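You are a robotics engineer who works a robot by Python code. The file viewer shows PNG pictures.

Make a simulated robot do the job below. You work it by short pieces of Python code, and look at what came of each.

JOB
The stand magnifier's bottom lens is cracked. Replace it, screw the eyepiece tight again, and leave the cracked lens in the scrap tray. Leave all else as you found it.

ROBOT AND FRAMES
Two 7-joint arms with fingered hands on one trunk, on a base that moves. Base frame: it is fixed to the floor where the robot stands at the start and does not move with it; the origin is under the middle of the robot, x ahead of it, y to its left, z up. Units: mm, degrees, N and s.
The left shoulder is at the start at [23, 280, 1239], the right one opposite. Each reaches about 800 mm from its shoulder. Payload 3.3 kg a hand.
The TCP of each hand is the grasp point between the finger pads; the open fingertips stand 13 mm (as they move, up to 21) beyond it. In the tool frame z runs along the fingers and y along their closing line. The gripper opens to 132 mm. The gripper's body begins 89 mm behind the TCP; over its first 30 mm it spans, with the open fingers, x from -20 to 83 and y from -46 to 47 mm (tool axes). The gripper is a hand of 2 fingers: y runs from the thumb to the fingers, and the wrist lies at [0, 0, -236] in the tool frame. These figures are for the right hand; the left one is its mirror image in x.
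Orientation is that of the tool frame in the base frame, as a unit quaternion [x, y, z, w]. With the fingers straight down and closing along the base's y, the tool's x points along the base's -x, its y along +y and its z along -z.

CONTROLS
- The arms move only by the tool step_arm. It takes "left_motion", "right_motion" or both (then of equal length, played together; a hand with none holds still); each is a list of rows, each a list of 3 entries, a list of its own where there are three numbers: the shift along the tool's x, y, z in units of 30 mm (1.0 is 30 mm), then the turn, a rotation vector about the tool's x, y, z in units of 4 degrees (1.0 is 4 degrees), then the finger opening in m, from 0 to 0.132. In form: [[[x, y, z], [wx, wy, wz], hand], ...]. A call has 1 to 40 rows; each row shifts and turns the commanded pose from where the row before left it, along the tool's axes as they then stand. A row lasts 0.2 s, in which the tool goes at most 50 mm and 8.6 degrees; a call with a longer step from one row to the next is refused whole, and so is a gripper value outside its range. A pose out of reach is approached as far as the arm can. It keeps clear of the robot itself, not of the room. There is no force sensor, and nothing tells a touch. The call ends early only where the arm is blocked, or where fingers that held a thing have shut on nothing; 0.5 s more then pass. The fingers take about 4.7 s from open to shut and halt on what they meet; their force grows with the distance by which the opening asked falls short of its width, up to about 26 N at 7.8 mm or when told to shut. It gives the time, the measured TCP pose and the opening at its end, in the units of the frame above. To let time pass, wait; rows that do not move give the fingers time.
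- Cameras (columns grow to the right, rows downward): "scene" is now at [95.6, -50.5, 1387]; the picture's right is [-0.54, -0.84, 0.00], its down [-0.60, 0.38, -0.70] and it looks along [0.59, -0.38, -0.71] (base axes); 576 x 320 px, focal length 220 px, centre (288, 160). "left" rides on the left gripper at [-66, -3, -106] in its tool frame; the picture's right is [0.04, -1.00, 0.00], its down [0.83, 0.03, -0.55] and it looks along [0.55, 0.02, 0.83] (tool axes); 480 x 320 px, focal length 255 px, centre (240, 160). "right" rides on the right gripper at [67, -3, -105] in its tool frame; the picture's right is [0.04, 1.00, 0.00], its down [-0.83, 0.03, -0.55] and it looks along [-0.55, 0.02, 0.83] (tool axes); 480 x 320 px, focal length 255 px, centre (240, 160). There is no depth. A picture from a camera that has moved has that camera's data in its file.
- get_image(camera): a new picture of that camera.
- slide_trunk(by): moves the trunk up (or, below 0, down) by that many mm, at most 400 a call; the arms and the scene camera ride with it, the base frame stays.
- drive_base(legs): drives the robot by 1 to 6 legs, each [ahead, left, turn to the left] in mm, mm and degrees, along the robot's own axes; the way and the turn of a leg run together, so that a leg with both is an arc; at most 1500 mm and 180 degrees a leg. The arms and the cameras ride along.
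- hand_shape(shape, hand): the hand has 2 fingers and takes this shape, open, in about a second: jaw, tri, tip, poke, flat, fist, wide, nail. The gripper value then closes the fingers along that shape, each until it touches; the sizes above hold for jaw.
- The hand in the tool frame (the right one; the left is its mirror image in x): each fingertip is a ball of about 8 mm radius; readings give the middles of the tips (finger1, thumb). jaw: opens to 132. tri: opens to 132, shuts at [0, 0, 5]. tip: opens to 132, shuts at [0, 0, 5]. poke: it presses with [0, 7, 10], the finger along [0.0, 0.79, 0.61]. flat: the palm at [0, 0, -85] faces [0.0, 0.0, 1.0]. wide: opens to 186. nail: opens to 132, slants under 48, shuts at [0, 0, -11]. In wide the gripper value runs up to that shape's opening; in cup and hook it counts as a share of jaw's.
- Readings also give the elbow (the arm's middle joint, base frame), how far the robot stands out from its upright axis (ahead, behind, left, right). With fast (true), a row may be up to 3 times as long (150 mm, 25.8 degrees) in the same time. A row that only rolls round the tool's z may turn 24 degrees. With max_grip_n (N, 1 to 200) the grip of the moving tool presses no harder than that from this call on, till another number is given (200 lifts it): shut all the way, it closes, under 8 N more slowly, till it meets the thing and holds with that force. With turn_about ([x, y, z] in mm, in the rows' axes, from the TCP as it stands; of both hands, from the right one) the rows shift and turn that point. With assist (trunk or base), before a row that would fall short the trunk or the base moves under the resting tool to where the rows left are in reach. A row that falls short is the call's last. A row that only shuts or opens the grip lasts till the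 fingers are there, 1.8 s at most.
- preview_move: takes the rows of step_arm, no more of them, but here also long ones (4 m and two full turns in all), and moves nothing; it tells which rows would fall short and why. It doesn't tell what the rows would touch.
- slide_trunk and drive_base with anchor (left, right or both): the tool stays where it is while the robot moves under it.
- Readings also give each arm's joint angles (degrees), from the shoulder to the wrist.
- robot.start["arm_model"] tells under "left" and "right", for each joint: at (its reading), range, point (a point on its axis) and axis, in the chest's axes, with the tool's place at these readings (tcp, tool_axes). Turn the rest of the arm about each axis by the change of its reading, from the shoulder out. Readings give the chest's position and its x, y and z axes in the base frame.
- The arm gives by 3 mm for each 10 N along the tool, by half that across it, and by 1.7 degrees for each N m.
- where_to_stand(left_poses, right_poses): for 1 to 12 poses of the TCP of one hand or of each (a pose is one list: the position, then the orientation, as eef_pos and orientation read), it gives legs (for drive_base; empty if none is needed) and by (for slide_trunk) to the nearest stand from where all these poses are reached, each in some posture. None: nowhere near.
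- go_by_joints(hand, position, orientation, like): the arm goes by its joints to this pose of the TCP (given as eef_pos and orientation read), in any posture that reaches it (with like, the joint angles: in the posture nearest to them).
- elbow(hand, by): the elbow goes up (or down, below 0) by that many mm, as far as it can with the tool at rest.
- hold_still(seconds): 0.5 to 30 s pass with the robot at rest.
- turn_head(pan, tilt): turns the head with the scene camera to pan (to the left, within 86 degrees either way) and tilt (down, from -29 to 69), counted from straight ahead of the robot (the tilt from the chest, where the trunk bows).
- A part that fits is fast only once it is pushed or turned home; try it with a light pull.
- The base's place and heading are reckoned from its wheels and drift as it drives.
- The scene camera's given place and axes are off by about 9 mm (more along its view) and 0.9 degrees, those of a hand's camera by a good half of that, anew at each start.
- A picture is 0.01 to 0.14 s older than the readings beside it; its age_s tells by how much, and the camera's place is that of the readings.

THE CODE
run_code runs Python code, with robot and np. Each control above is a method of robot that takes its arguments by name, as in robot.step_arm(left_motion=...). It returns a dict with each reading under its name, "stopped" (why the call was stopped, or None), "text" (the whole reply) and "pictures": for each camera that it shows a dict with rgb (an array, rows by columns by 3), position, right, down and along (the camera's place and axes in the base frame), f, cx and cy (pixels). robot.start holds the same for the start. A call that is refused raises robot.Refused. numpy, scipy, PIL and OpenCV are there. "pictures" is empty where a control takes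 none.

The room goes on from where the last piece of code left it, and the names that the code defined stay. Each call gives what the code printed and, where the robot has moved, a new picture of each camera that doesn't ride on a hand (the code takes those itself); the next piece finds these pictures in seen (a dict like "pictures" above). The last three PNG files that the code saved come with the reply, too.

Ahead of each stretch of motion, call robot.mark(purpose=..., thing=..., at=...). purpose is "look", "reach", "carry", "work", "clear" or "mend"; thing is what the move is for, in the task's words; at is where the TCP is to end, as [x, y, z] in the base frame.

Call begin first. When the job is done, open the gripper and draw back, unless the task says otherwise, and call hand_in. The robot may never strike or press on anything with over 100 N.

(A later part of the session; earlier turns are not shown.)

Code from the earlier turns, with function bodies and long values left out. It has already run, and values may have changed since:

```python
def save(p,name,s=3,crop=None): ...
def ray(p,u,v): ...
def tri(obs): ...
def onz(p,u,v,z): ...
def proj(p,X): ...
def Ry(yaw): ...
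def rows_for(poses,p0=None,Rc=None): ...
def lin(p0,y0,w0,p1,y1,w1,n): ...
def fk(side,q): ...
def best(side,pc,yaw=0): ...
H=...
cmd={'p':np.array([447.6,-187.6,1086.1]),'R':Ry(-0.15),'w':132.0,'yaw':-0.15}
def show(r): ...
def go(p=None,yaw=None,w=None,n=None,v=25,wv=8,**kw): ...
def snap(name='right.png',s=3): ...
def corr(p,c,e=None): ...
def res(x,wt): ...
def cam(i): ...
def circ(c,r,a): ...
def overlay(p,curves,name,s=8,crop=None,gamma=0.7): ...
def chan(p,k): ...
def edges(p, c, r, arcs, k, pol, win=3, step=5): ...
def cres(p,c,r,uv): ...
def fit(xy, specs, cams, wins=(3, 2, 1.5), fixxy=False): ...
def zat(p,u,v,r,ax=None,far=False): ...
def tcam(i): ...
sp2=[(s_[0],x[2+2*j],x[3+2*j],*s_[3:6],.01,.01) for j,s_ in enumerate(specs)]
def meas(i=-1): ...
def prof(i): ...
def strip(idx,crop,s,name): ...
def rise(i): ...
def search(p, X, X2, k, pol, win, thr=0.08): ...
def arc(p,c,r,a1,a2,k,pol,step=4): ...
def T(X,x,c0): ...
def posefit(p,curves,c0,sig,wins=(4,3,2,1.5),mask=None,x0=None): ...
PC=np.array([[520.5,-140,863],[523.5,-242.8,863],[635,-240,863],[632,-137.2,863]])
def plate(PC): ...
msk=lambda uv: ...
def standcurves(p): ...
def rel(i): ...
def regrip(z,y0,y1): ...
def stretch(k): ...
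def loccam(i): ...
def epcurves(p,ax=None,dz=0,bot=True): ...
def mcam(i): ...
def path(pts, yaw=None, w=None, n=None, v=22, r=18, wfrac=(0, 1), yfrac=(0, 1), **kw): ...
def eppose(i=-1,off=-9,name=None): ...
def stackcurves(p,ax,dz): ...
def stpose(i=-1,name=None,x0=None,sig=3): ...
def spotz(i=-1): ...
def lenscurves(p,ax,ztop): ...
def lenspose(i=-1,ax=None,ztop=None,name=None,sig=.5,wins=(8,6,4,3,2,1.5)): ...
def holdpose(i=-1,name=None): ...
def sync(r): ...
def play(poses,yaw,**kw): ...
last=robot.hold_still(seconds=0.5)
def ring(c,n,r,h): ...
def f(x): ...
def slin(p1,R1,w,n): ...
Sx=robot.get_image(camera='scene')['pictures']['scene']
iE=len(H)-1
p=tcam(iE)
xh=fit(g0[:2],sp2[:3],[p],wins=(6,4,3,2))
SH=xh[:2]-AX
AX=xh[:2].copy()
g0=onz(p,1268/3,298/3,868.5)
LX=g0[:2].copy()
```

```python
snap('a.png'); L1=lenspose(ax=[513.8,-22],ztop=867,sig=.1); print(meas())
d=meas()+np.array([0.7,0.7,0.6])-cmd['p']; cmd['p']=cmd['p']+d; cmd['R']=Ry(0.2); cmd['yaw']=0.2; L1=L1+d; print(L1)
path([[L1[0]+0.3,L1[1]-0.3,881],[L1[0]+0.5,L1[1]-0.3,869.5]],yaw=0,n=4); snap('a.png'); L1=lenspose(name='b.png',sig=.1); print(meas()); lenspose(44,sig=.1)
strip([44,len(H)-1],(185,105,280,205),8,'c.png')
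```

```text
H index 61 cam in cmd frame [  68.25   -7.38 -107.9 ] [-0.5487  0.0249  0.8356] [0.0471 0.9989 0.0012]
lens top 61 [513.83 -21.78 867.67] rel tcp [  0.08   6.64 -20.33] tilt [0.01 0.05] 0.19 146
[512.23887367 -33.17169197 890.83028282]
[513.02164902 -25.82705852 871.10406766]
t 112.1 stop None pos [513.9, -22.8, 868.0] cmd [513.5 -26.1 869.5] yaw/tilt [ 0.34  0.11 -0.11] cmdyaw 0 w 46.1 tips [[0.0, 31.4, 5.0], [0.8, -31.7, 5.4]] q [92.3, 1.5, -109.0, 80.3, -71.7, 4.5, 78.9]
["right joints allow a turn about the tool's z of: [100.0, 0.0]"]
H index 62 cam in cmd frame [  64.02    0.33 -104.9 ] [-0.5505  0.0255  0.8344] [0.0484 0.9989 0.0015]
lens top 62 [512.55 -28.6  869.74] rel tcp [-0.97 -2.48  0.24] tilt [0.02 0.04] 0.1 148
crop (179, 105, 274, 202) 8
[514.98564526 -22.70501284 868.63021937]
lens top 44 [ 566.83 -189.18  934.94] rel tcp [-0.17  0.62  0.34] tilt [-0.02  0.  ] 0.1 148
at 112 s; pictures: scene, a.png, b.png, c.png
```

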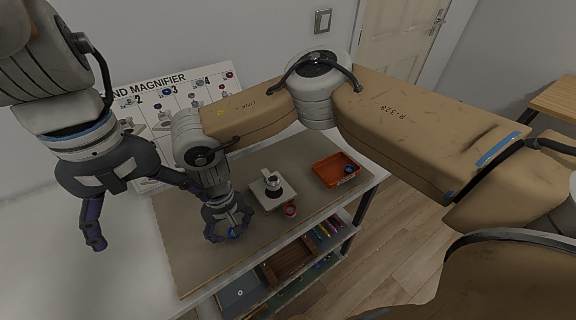

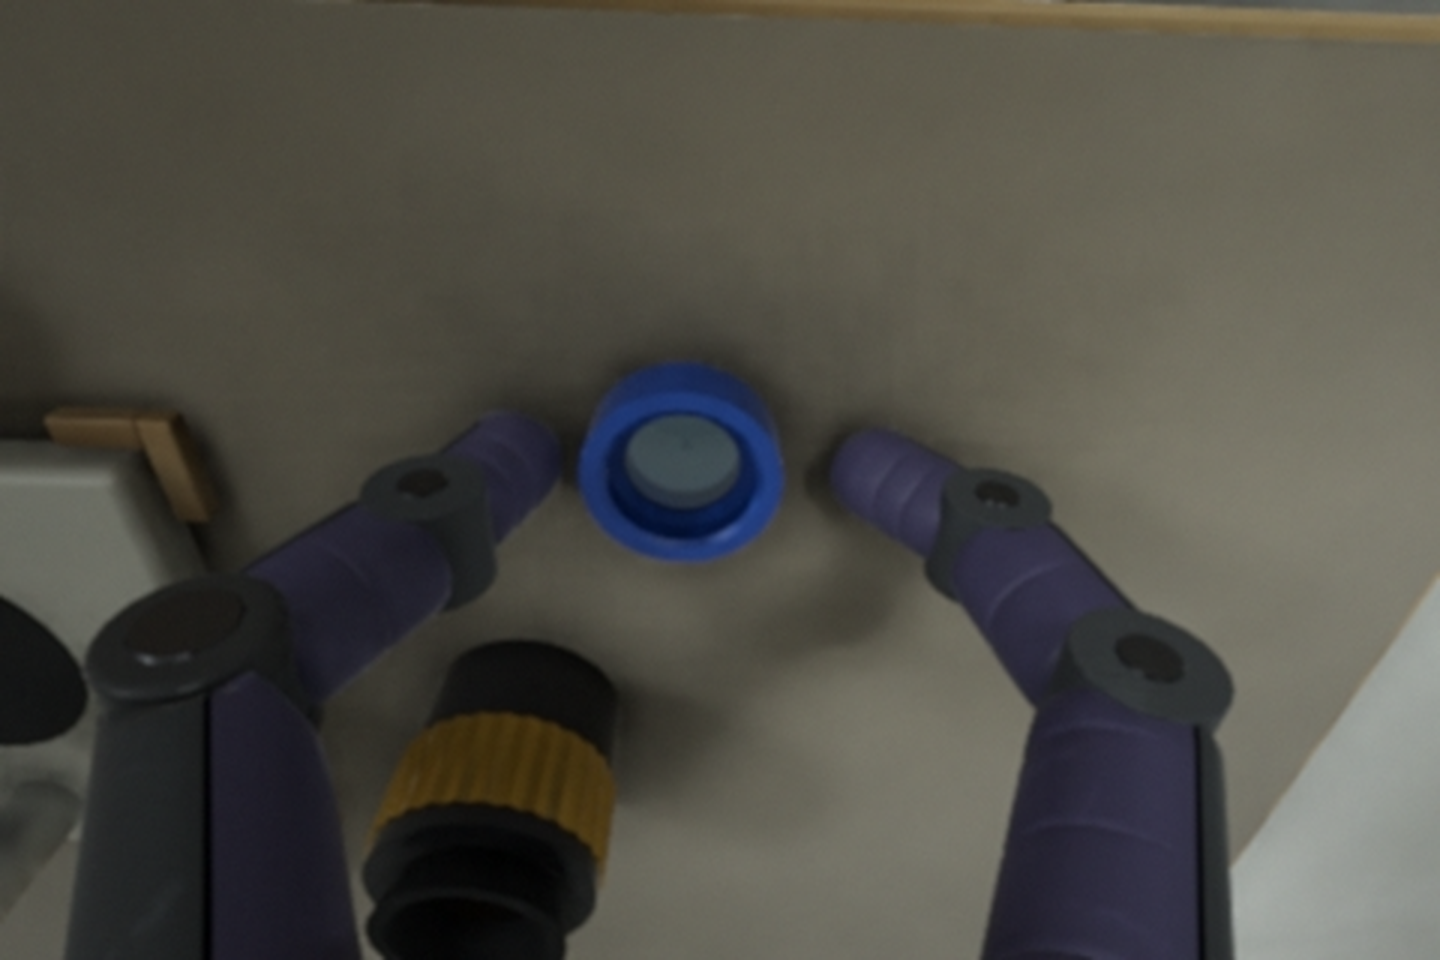

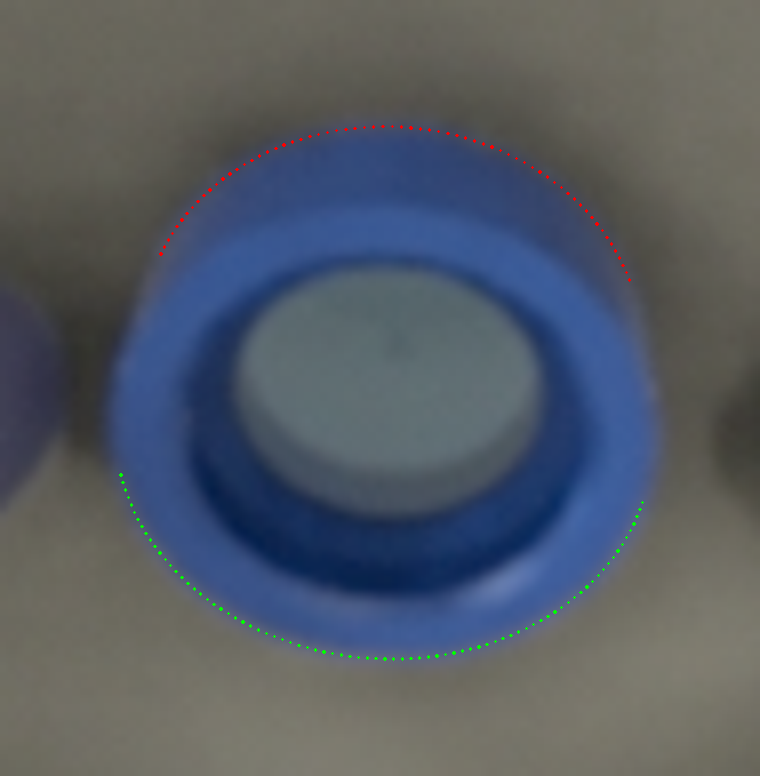

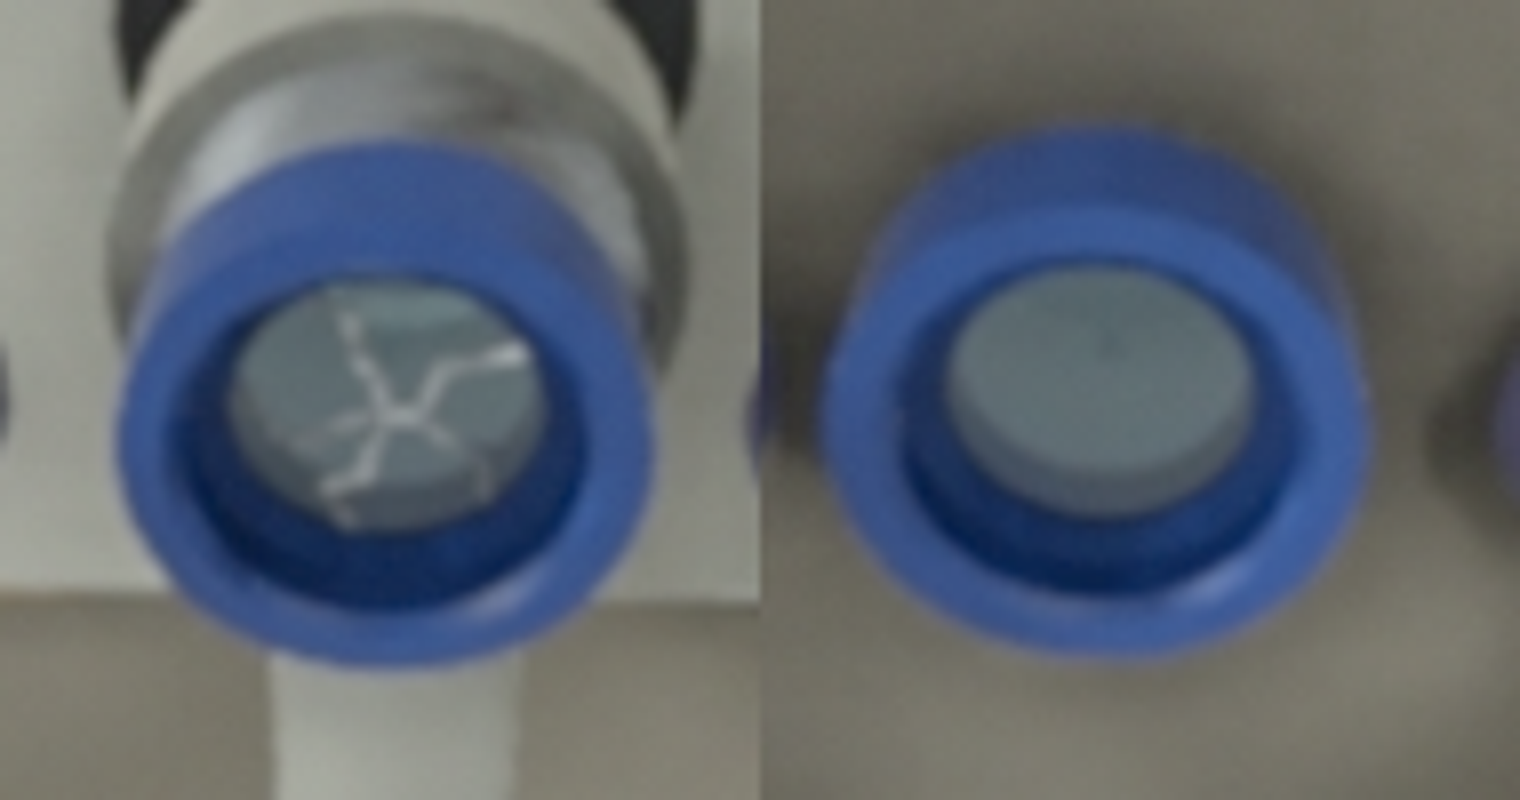

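```python
go(cmd['p']+[-0.9,-2.6,-0.3],None,40,n=2); snap('a.png'); L1=lenspose(sig=.1); e=L1-cmd['p']-[0,0.3,0.5]; print(e)
if np.abs(e[:2]).max()<1.3:
    go(cmd['p']+0.7*e*[1,1,0],None,0,n=1); snap('a.png'); lenspose(sig=.1); lenspose(); lenspose(45,sig=.1); lenspose(46,sig=.1)
strip([46,len(H)-1],(185,105,280,205),8,'c.png')
```

```text
t 113.0 stop None pos [512.3, -26.0, 866.8] cmd [512.6 -28.7 869.2] yaw/tilt [ 0.34  0.11 -0.  ] cmdyaw 0 w 38.6 tips [[0.4, 27.0, 4.9], [0.0, -27.9, 5.0]] q [93.9, 1.9, -111.3, 82.3, -69.4, 5.7, 80.5]
["right joints allow a turn about the tool's z of: [100.0, 0.0]"]
H index 63 cam in cmd frame [  66.02   -0.37 -103.6 ] [-0.5501  0.0251  0.8348] [0.0459 0.999  0.0002]
lens top 63 [513.28 -29.55 870.2 ] rel tcp [ 0.66 -0.82  1.  ] tilt [0.02 0.05] 0.1 148
[ 0.6580321  -1.12152174  0.50109662]
t 114.2 stop None pos [513.3, -27.7, 867.6] cmd [513.1 -29.5 869.2] yaw/tilt [ 0.34  0.11 -0.11] cmdyaw 0 w 29.1 tips [[-0.3, 22.4, 5.6], [0.7, -21.3, 3.8]] q [93.8, 2.0, -111.4, 82.1, -69.4, 5.7, 80.2]
["right joints allow a turn about the tool's z of: [100.0, -10.0]"]
H index 64 cam in cmd frame [  66.28   -1.09 -104.6 ] [-0.5485  0.0241  0.8358] [0.0454 0.999  0.0011]
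lens top 64 [514.19 -29.07 871.49] rel tcp [1.11 0.45 2.29] tilt [0.01 1.44] 0.09 148
lens top 64 [514.2  -29.09 871.49] rel tcp [1.11 0.42 2.29] tilt [0.19 1.46] 0.06 148
lens top 45 [ 567.78 -189.41  935.13] rel tcp [0.88 0.29 0.53] tilt [-0.02  0.07] 0.2 148
lens top 46 [ 567.09 -189.58  947.2 ] rel tcp [0.19 0.12 1.2 ] tilt [0.01 2.52] 0.11 148
at 114 s; pictures: scene, a.png, c.png
```

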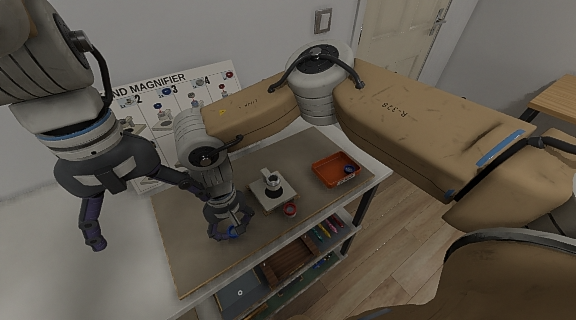

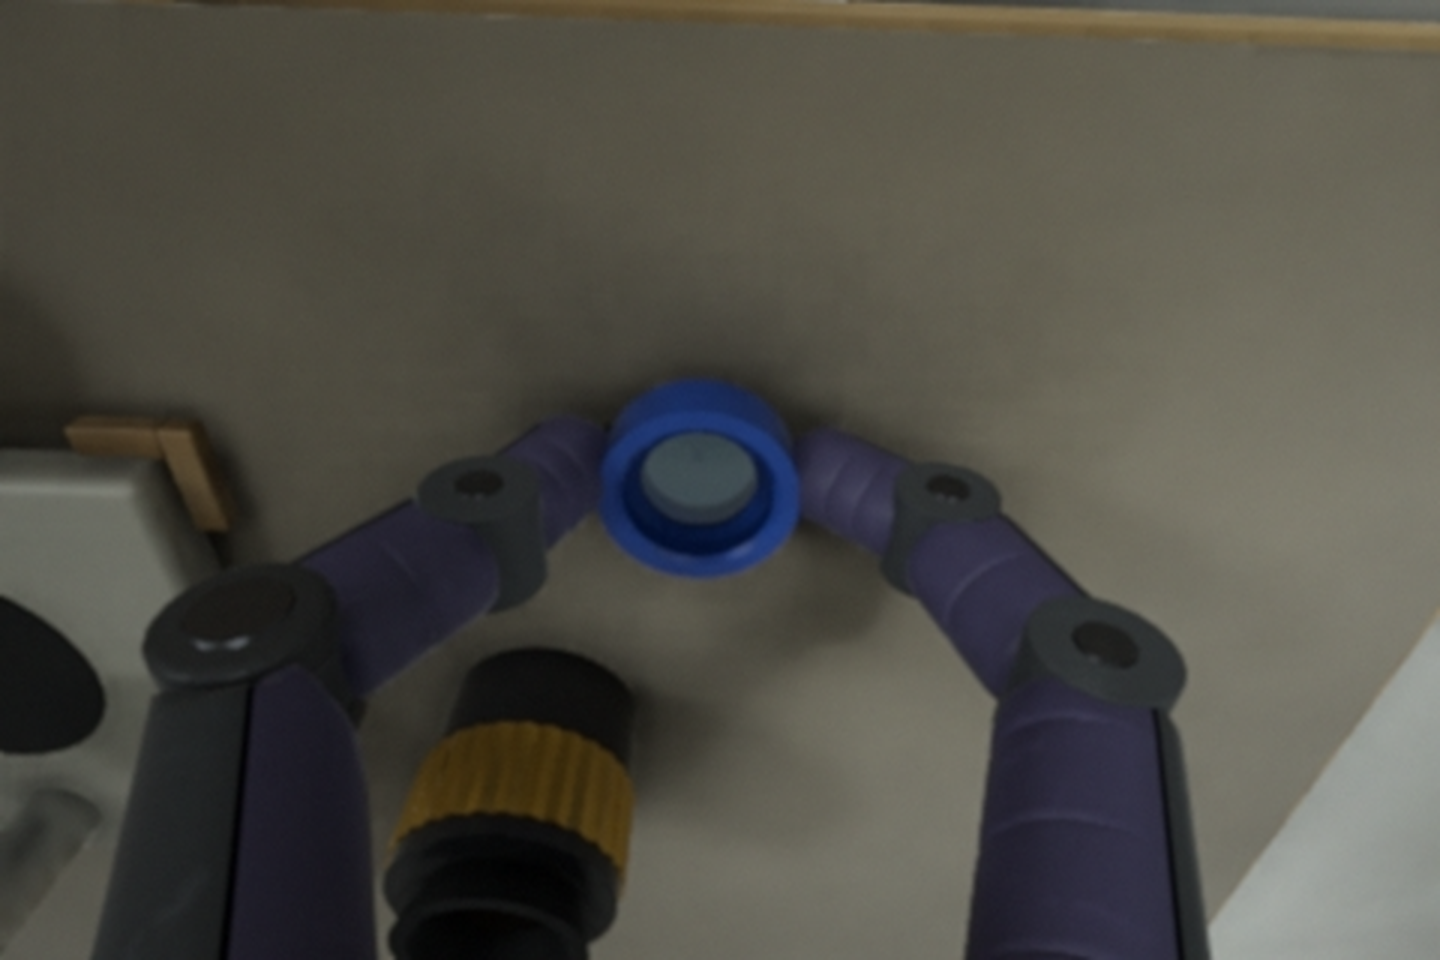

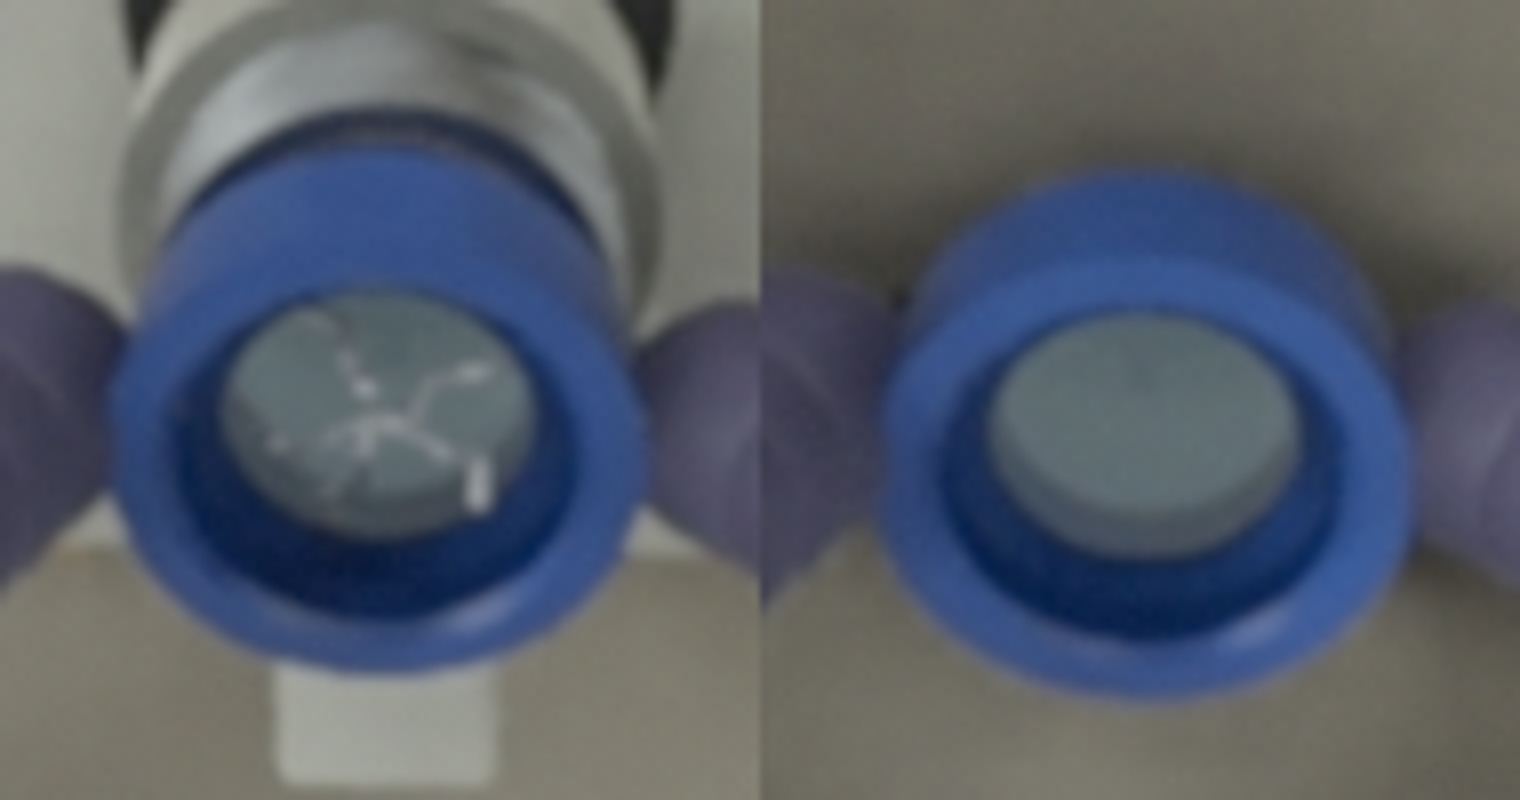

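```python
cmd['p']=cmd['p']+np.array([0.5,2.0,-0.5]); cmd['R']=Ry(0.3); cmd['yaw']=0.3
robot.mark(purpose='carry',thing='spare lens',at=[*AX,934])
path([[514,-29,957],[AX[0]-1.3,AX[1]-0.4,960],[AX[0]-1.3,AX[1]-0.4,946]],yaw=0,r=40,v=18); snap('a.png'); print(meas())
L1=lenspose(sig=.1); lenspose(); Hh=holdpose()
strip([46,len(H)-1],(185,55,280,205),7,'c.png')
```

```text
t 117.5 stop None pos [563.9, -175.9, 945.2] cmd [ 566.9 -176.   946. ] yaw/tilt [ 0.    0.23 -0.  ] cmdyaw 0 w 28.8 tips [[-0.3, 22.4, 5.6], [0.7, -21.3, 3.8]] q [109.3, 22.2, -120.5, 87.0, -67.5, 18.1, 63.8]
["right joints allow a turn about the tool's z of: [110.0, -240.0]"]
H index 65 cam in cmd frame [  67.85   -2.86 -104.  ] [-0.5505  0.0217  0.8345] [0.0401 0.9992 0.0005]
[ 564.68973364 -175.9         944.96682053]
lens top 65 [ 568.17 -175.6   947.91] rel tcp [1.23 0.44 1.91] tilt [-0.01  2.43] 0.11 148
lens top 65 [ 568.17 -175.56  947.93] rel tcp [1.22 0.48 1.93] tilt [-0.23  2.47] 0.1 148
holder 65 [ 569.84 -175.82  925.25] rel tcp [  2.89   0.21 -20.75] [-0.03 -0.03  0.  ] 0.1 101
at 117 s; pictures: scene, a.png, c.png
```

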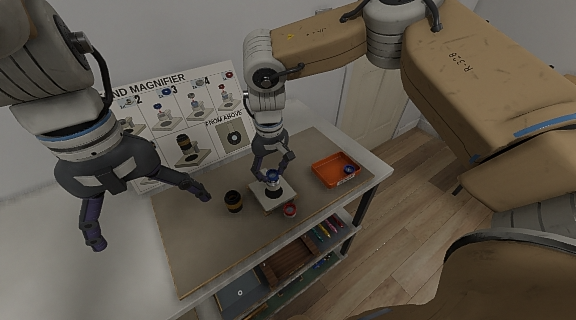

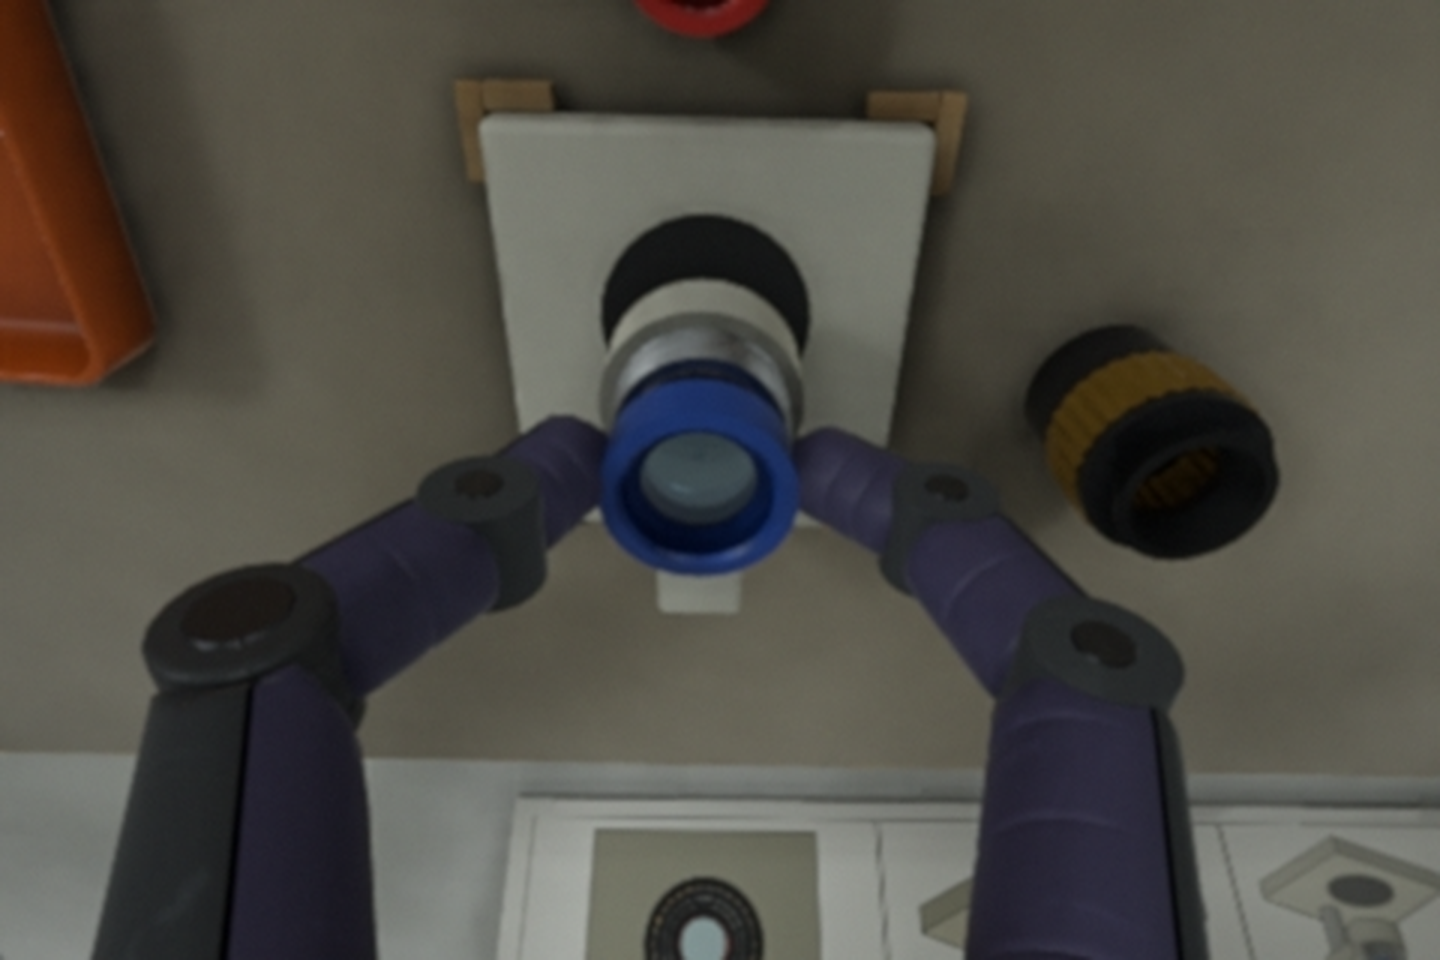

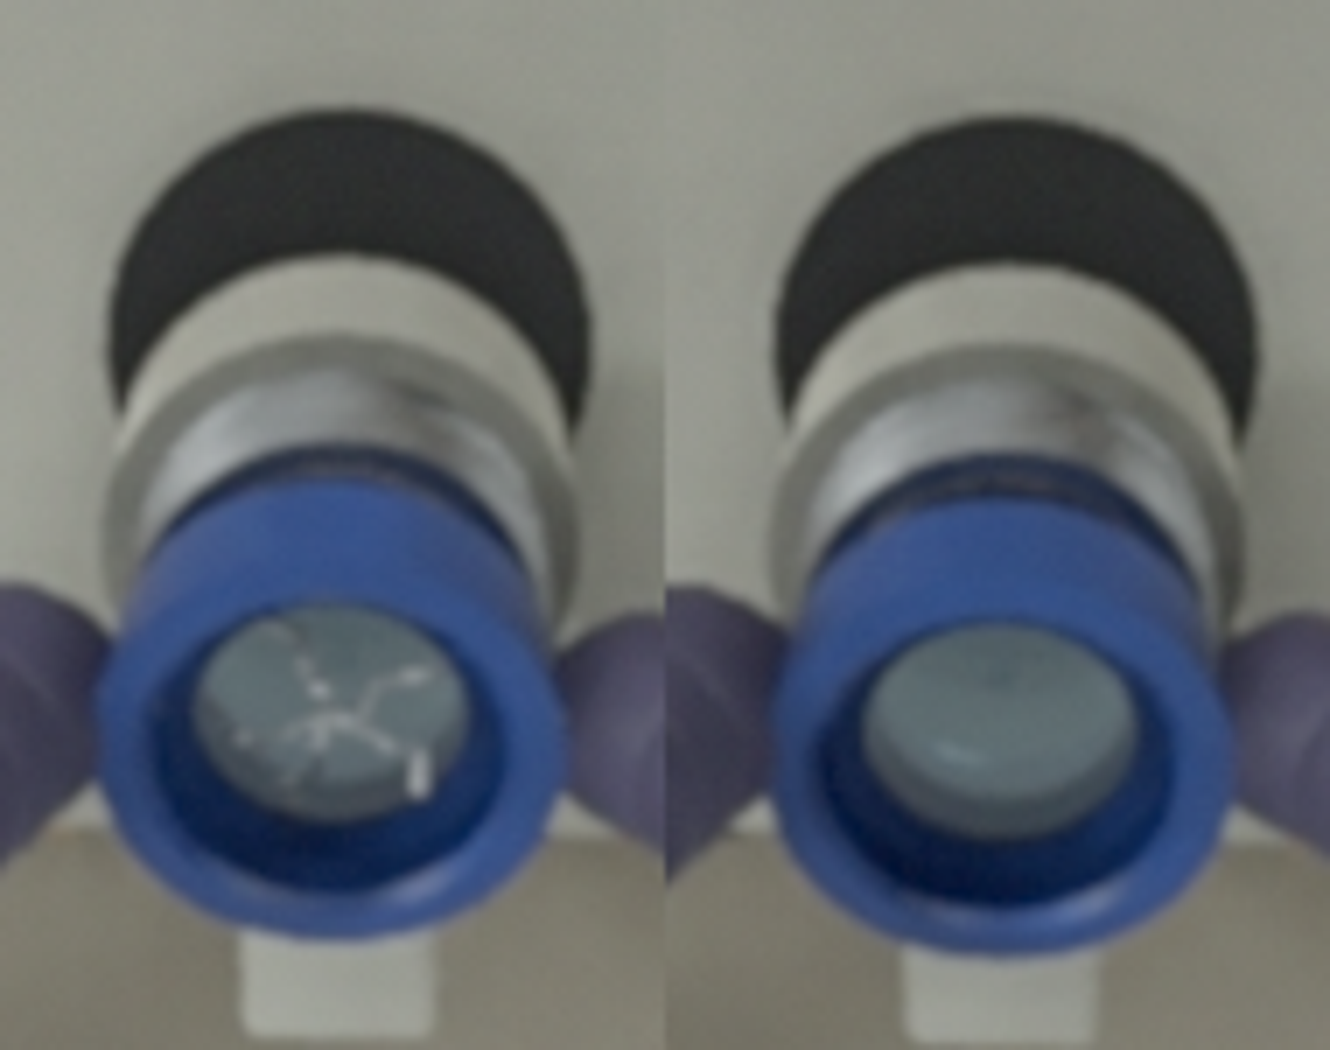

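```python
go(cmd['p']+[1.35,-0.3,-4],n=2); snap('a.png'); L1=lenspose(sig=.1); Hh=holdpose(); e=Hh-L1-[0.3,0.05,-11.3]; print('err',e)
if np.abs(e[:2]).max()<0.7:
    go(cmd['p']+e*[.7,.7,1]+[0,0,-0.8],n=4); snap('a.png'); L1=lenspose(sig=.1); Hh=holdpose(); e=Hh-L1-[0.3,0.05,-11.3]; print('err',e,meas())
strip([45,len(H)-1],(185,55,280,205),7,'c.png')
```

```text
t 118.6 stop None pos [565.8, -177.0, 941.9] cmd [ 568.3 -176.3  942. ] yaw/tilt [ 0.    0.11 -0.  ] cmdyaw 0 w 28.8 tips [[-0.3, 22.4, 5.6], [0.7, -21.3, 3.8]] q [108.8, 22.1, -120.7, 86.3, -67.3, 17.9, 63.4]
["right joints allow a turn about the tool's z of: [110.0, -240.0]"]
H index 66 cam in cmd frame [  67.9    -3.86 -104.5 ] [-0.55    0.0239  0.8348] [ 0.041   0.9992 -0.0016]
lens top 66 [ 569.51 -175.91  943.93] rel tcp [1.21 0.43 1.93] tilt [0.01 2.38] 0.1 148
holder 66 [ 569.51 -175.02  924.61] rel tcp [  1.22   1.32 -17.39] [-0.05 -0.08  0.  ] 0.1 101
err [-0.29161347  0.84160368 -8.01880383]
at 119 s; pictures: scene, a.png, c.png
```

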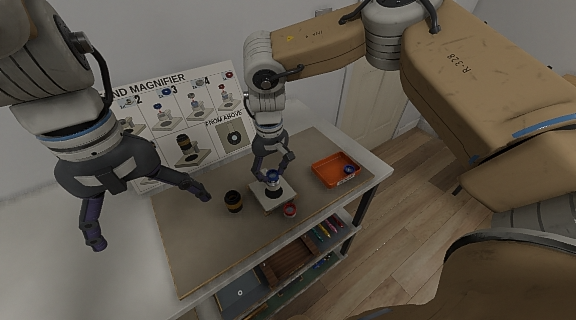

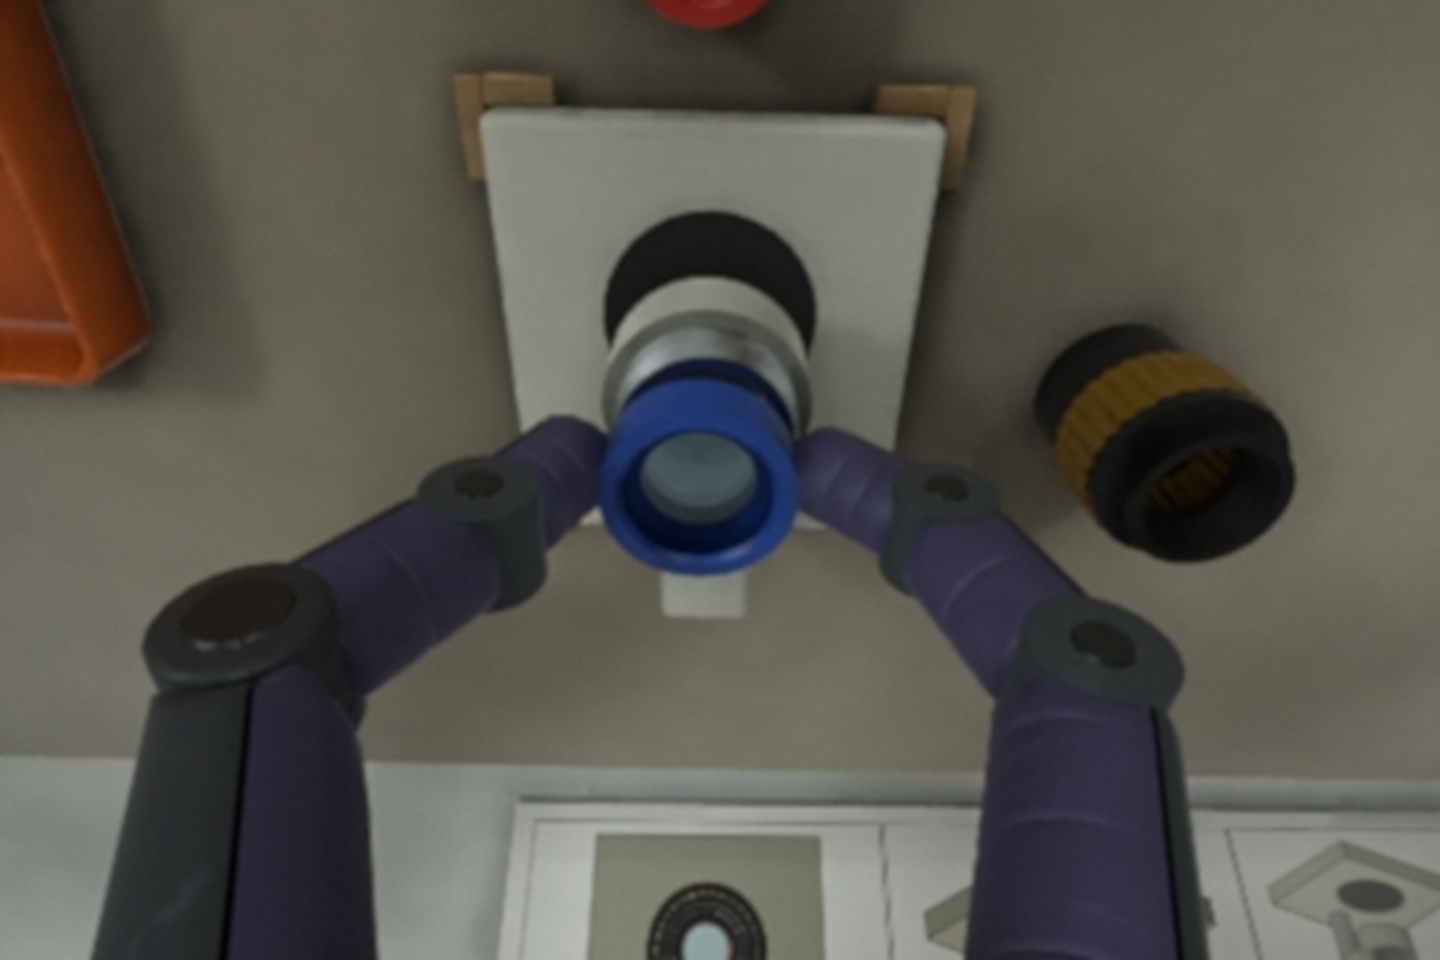

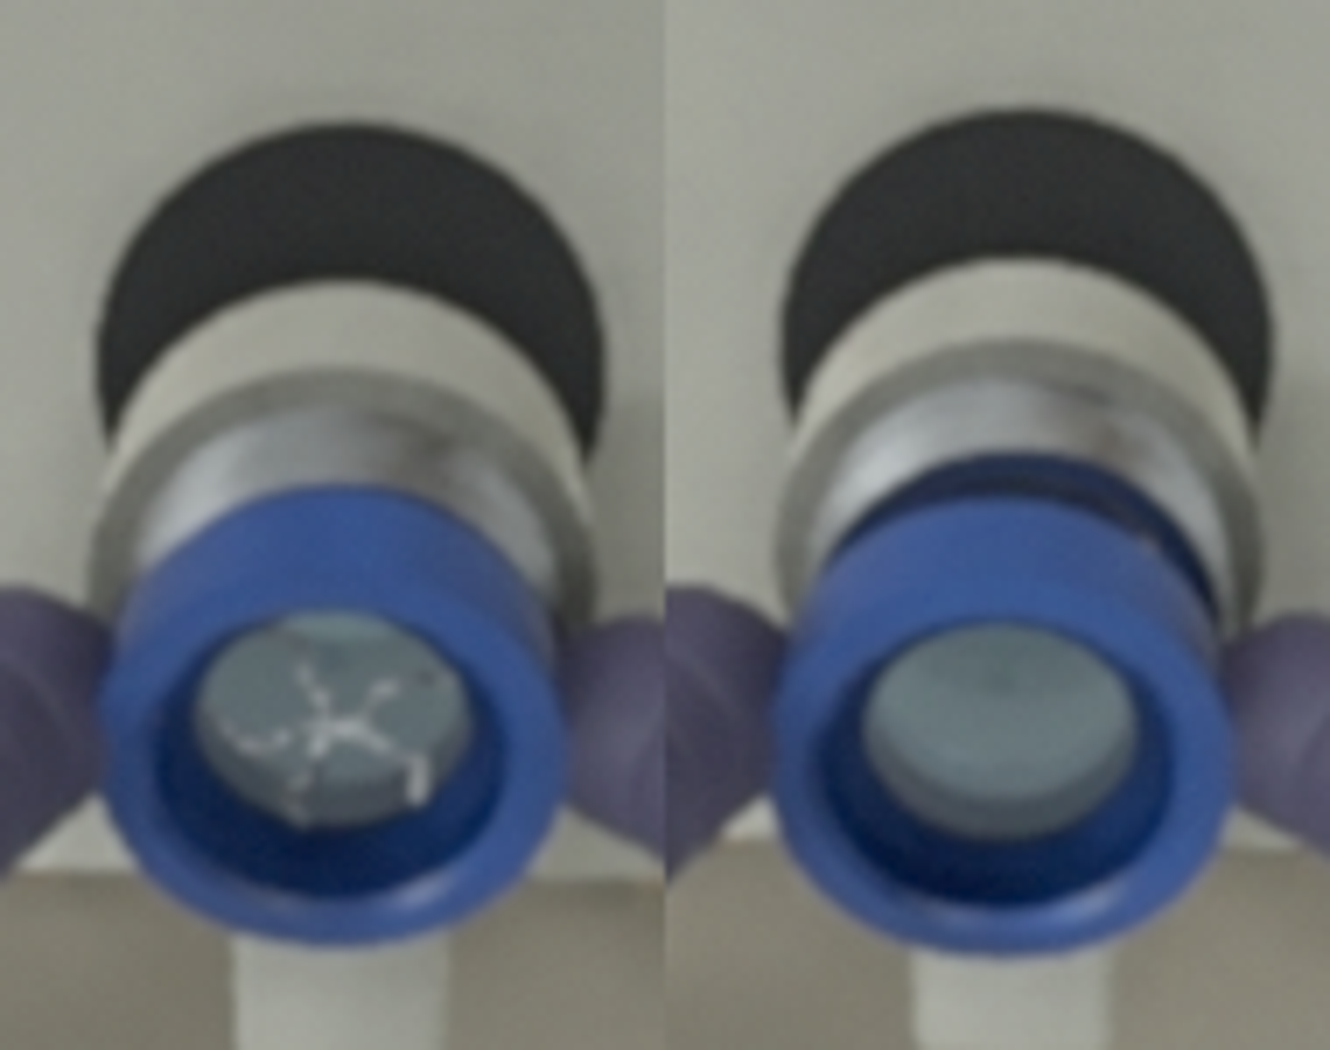

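```python
p1=cmd['p']+[-0.1,0.7,-1.0]; p2=p1+[0,0,-7.8]
play(lin(cmd['p'],0,0,p1,0,0,1)+lin(p1,0,0,p2,0,0,5),0); snap('a.png'); L1=lenspose(sig=.1); Hh=holdpose(); e=Hh-L1-[0.3,0.05,-11.3]; print('err',e,meas())
strip([45,len(H)-1],(185,55,280,205),7,'c.png')
```

```text
t 120.4 stop None pos [566.5, -176.3, 934.5] cmd [ 568.2 -175.6  933.2] yaw/tilt [-0.    0.23  0.11] cmdyaw 0 w 28.9 tips [[-0.3, 22.4, 5.6], [0.7, -21.3, 3.8]] q [107.7, 21.9, -120.9, 85.6, -66.7, 17.4, 63.1]
["right joints allow a turn about the tool's z of: [110.0, -240.0]"]
H index 67 cam in cmd frame [  67.6    -3.86 -106.5 ] [-0.5494  0.022   0.8353] [ 0.0382  0.9992 -0.0013]
lens top 67 [ 568.25 -175.07  936.12] rel tcp [0.05 0.57 2.92] tilt [-0.01 -7.16] 0.19 141
holder 67 [ 570.02 -175.18  922.94] rel tcp [  1.82   0.46 -10.26] [-0.07 -0.09 -0.45] 0.1 101
err [ 1.47287404 -0.1604237  -1.88023535] [ 566.73973985 -176.29486993  934.46992565]
at 120 s; pictures: scene, a.png, c.png
```

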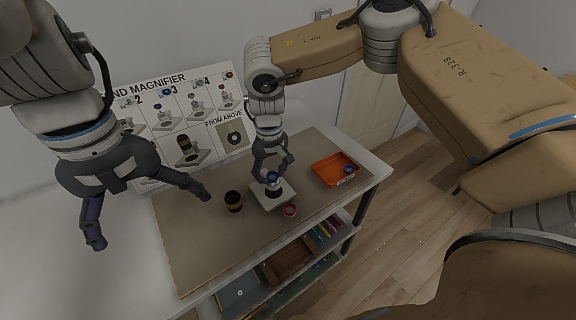

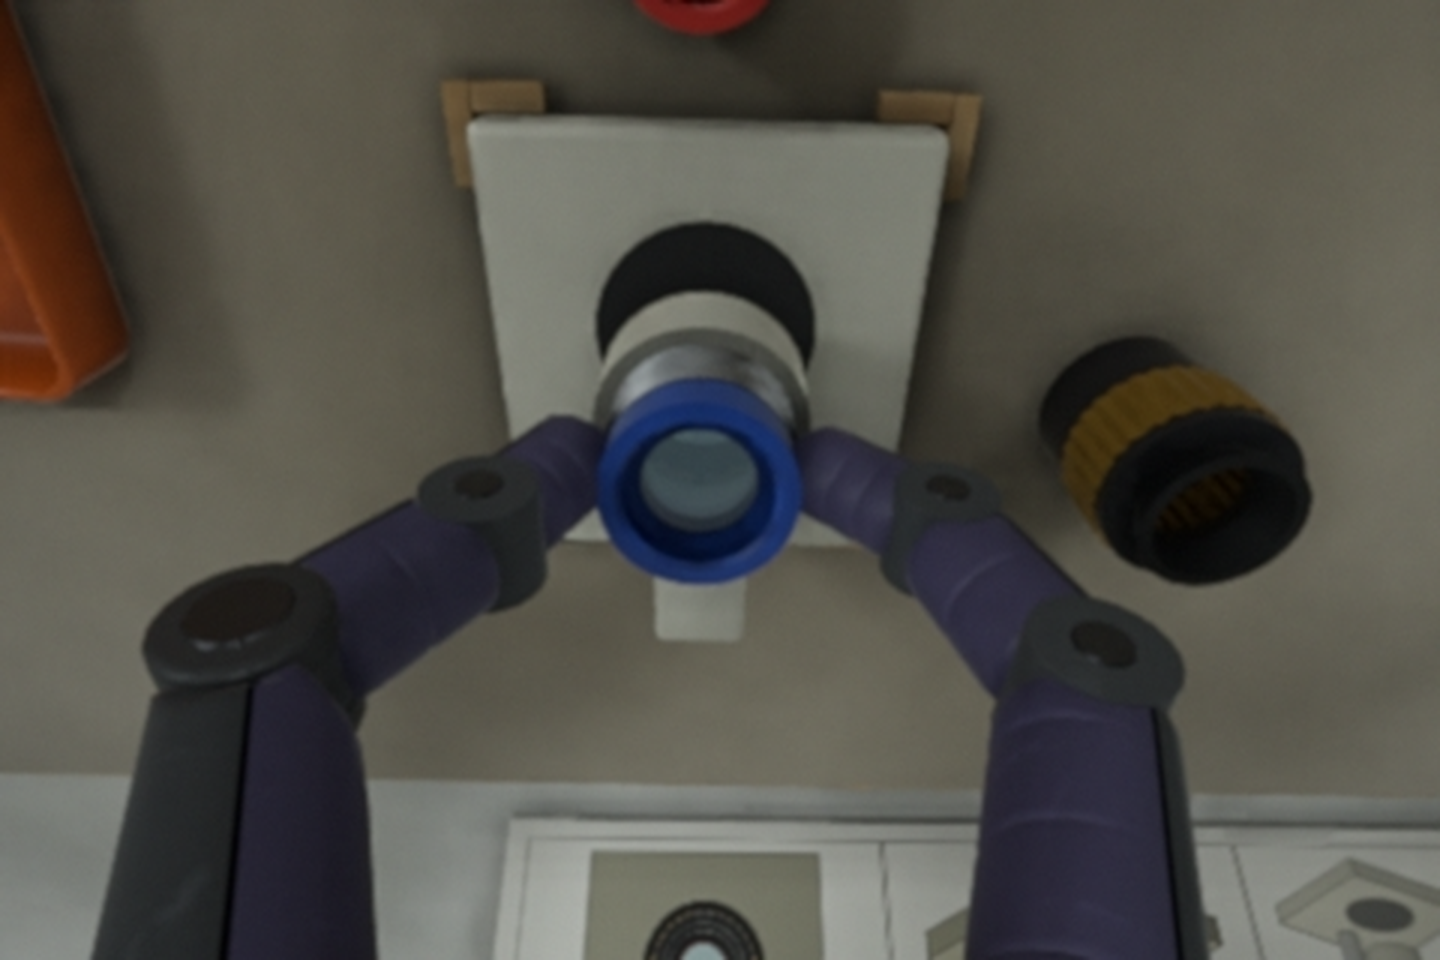

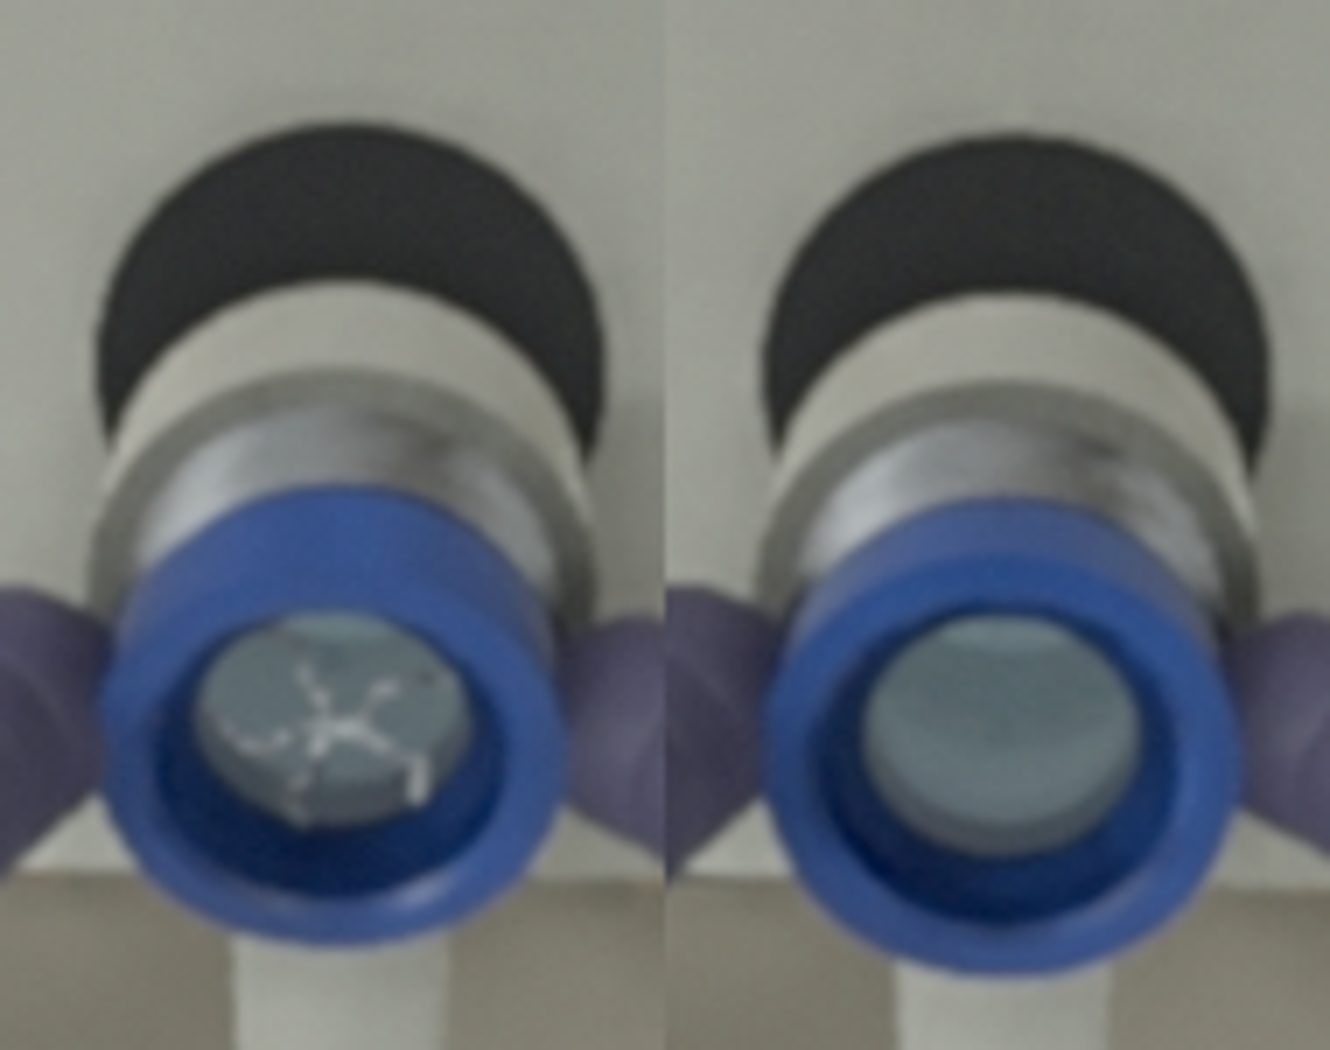

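```python
robot.mark(purpose='work',thing='spare lens (press into its seat)',at=[569,-175.6,931.5])
go(cmd['p']+[0.8,0,-2.0],n=3); snap('a.png'); L1=lenspose(sig=.5); Hh=holdpose(); e=Hh-L1-[0.3,0.05,-11.3]; print('err',e,meas())
strip([45,len(H)-1],(185,55,280,205),7,'c.png')
```

```text
t 121.2 stop None pos [566.0, -175.8, 932.5] cmd [ 569.  -175.6  931.2] yaw/tilt [ 0.    0.34 -0.  ] cmdyaw 0 w 29.0 tips [[-0.3, 22.4, 5.6], [0.7, -21.3, 3.8]] q [107.3, 21.5, -121.0, 84.9, -66.7, 17.4, 62.9]
["right joints allow a turn about the tool's z of: [110.0, -240.0]"]
H index 68 cam in cmd frame [  68.2    -1.26 -107.1 ] [-0.5493  0.0223  0.8353] [ 0.0401  0.9992 -0.0003]
lens top 68 [ 568.21 -175.26  936.16] rel tcp [-0.79  0.38  4.96] tilt [-0.25 -7.66] 0.11 142
holder 68 [ 570.1  -175.39  922.85] rel tcp [ 1.11  0.25 -8.35] [-0.01 -0.13 -0.15] 0.1 101
err [ 1.59137828 -0.18213363 -2.00812638] [ 566.48440164 -174.85        932.7005468 ]
at 121 s; pictures: scene, a.png, c.png
```

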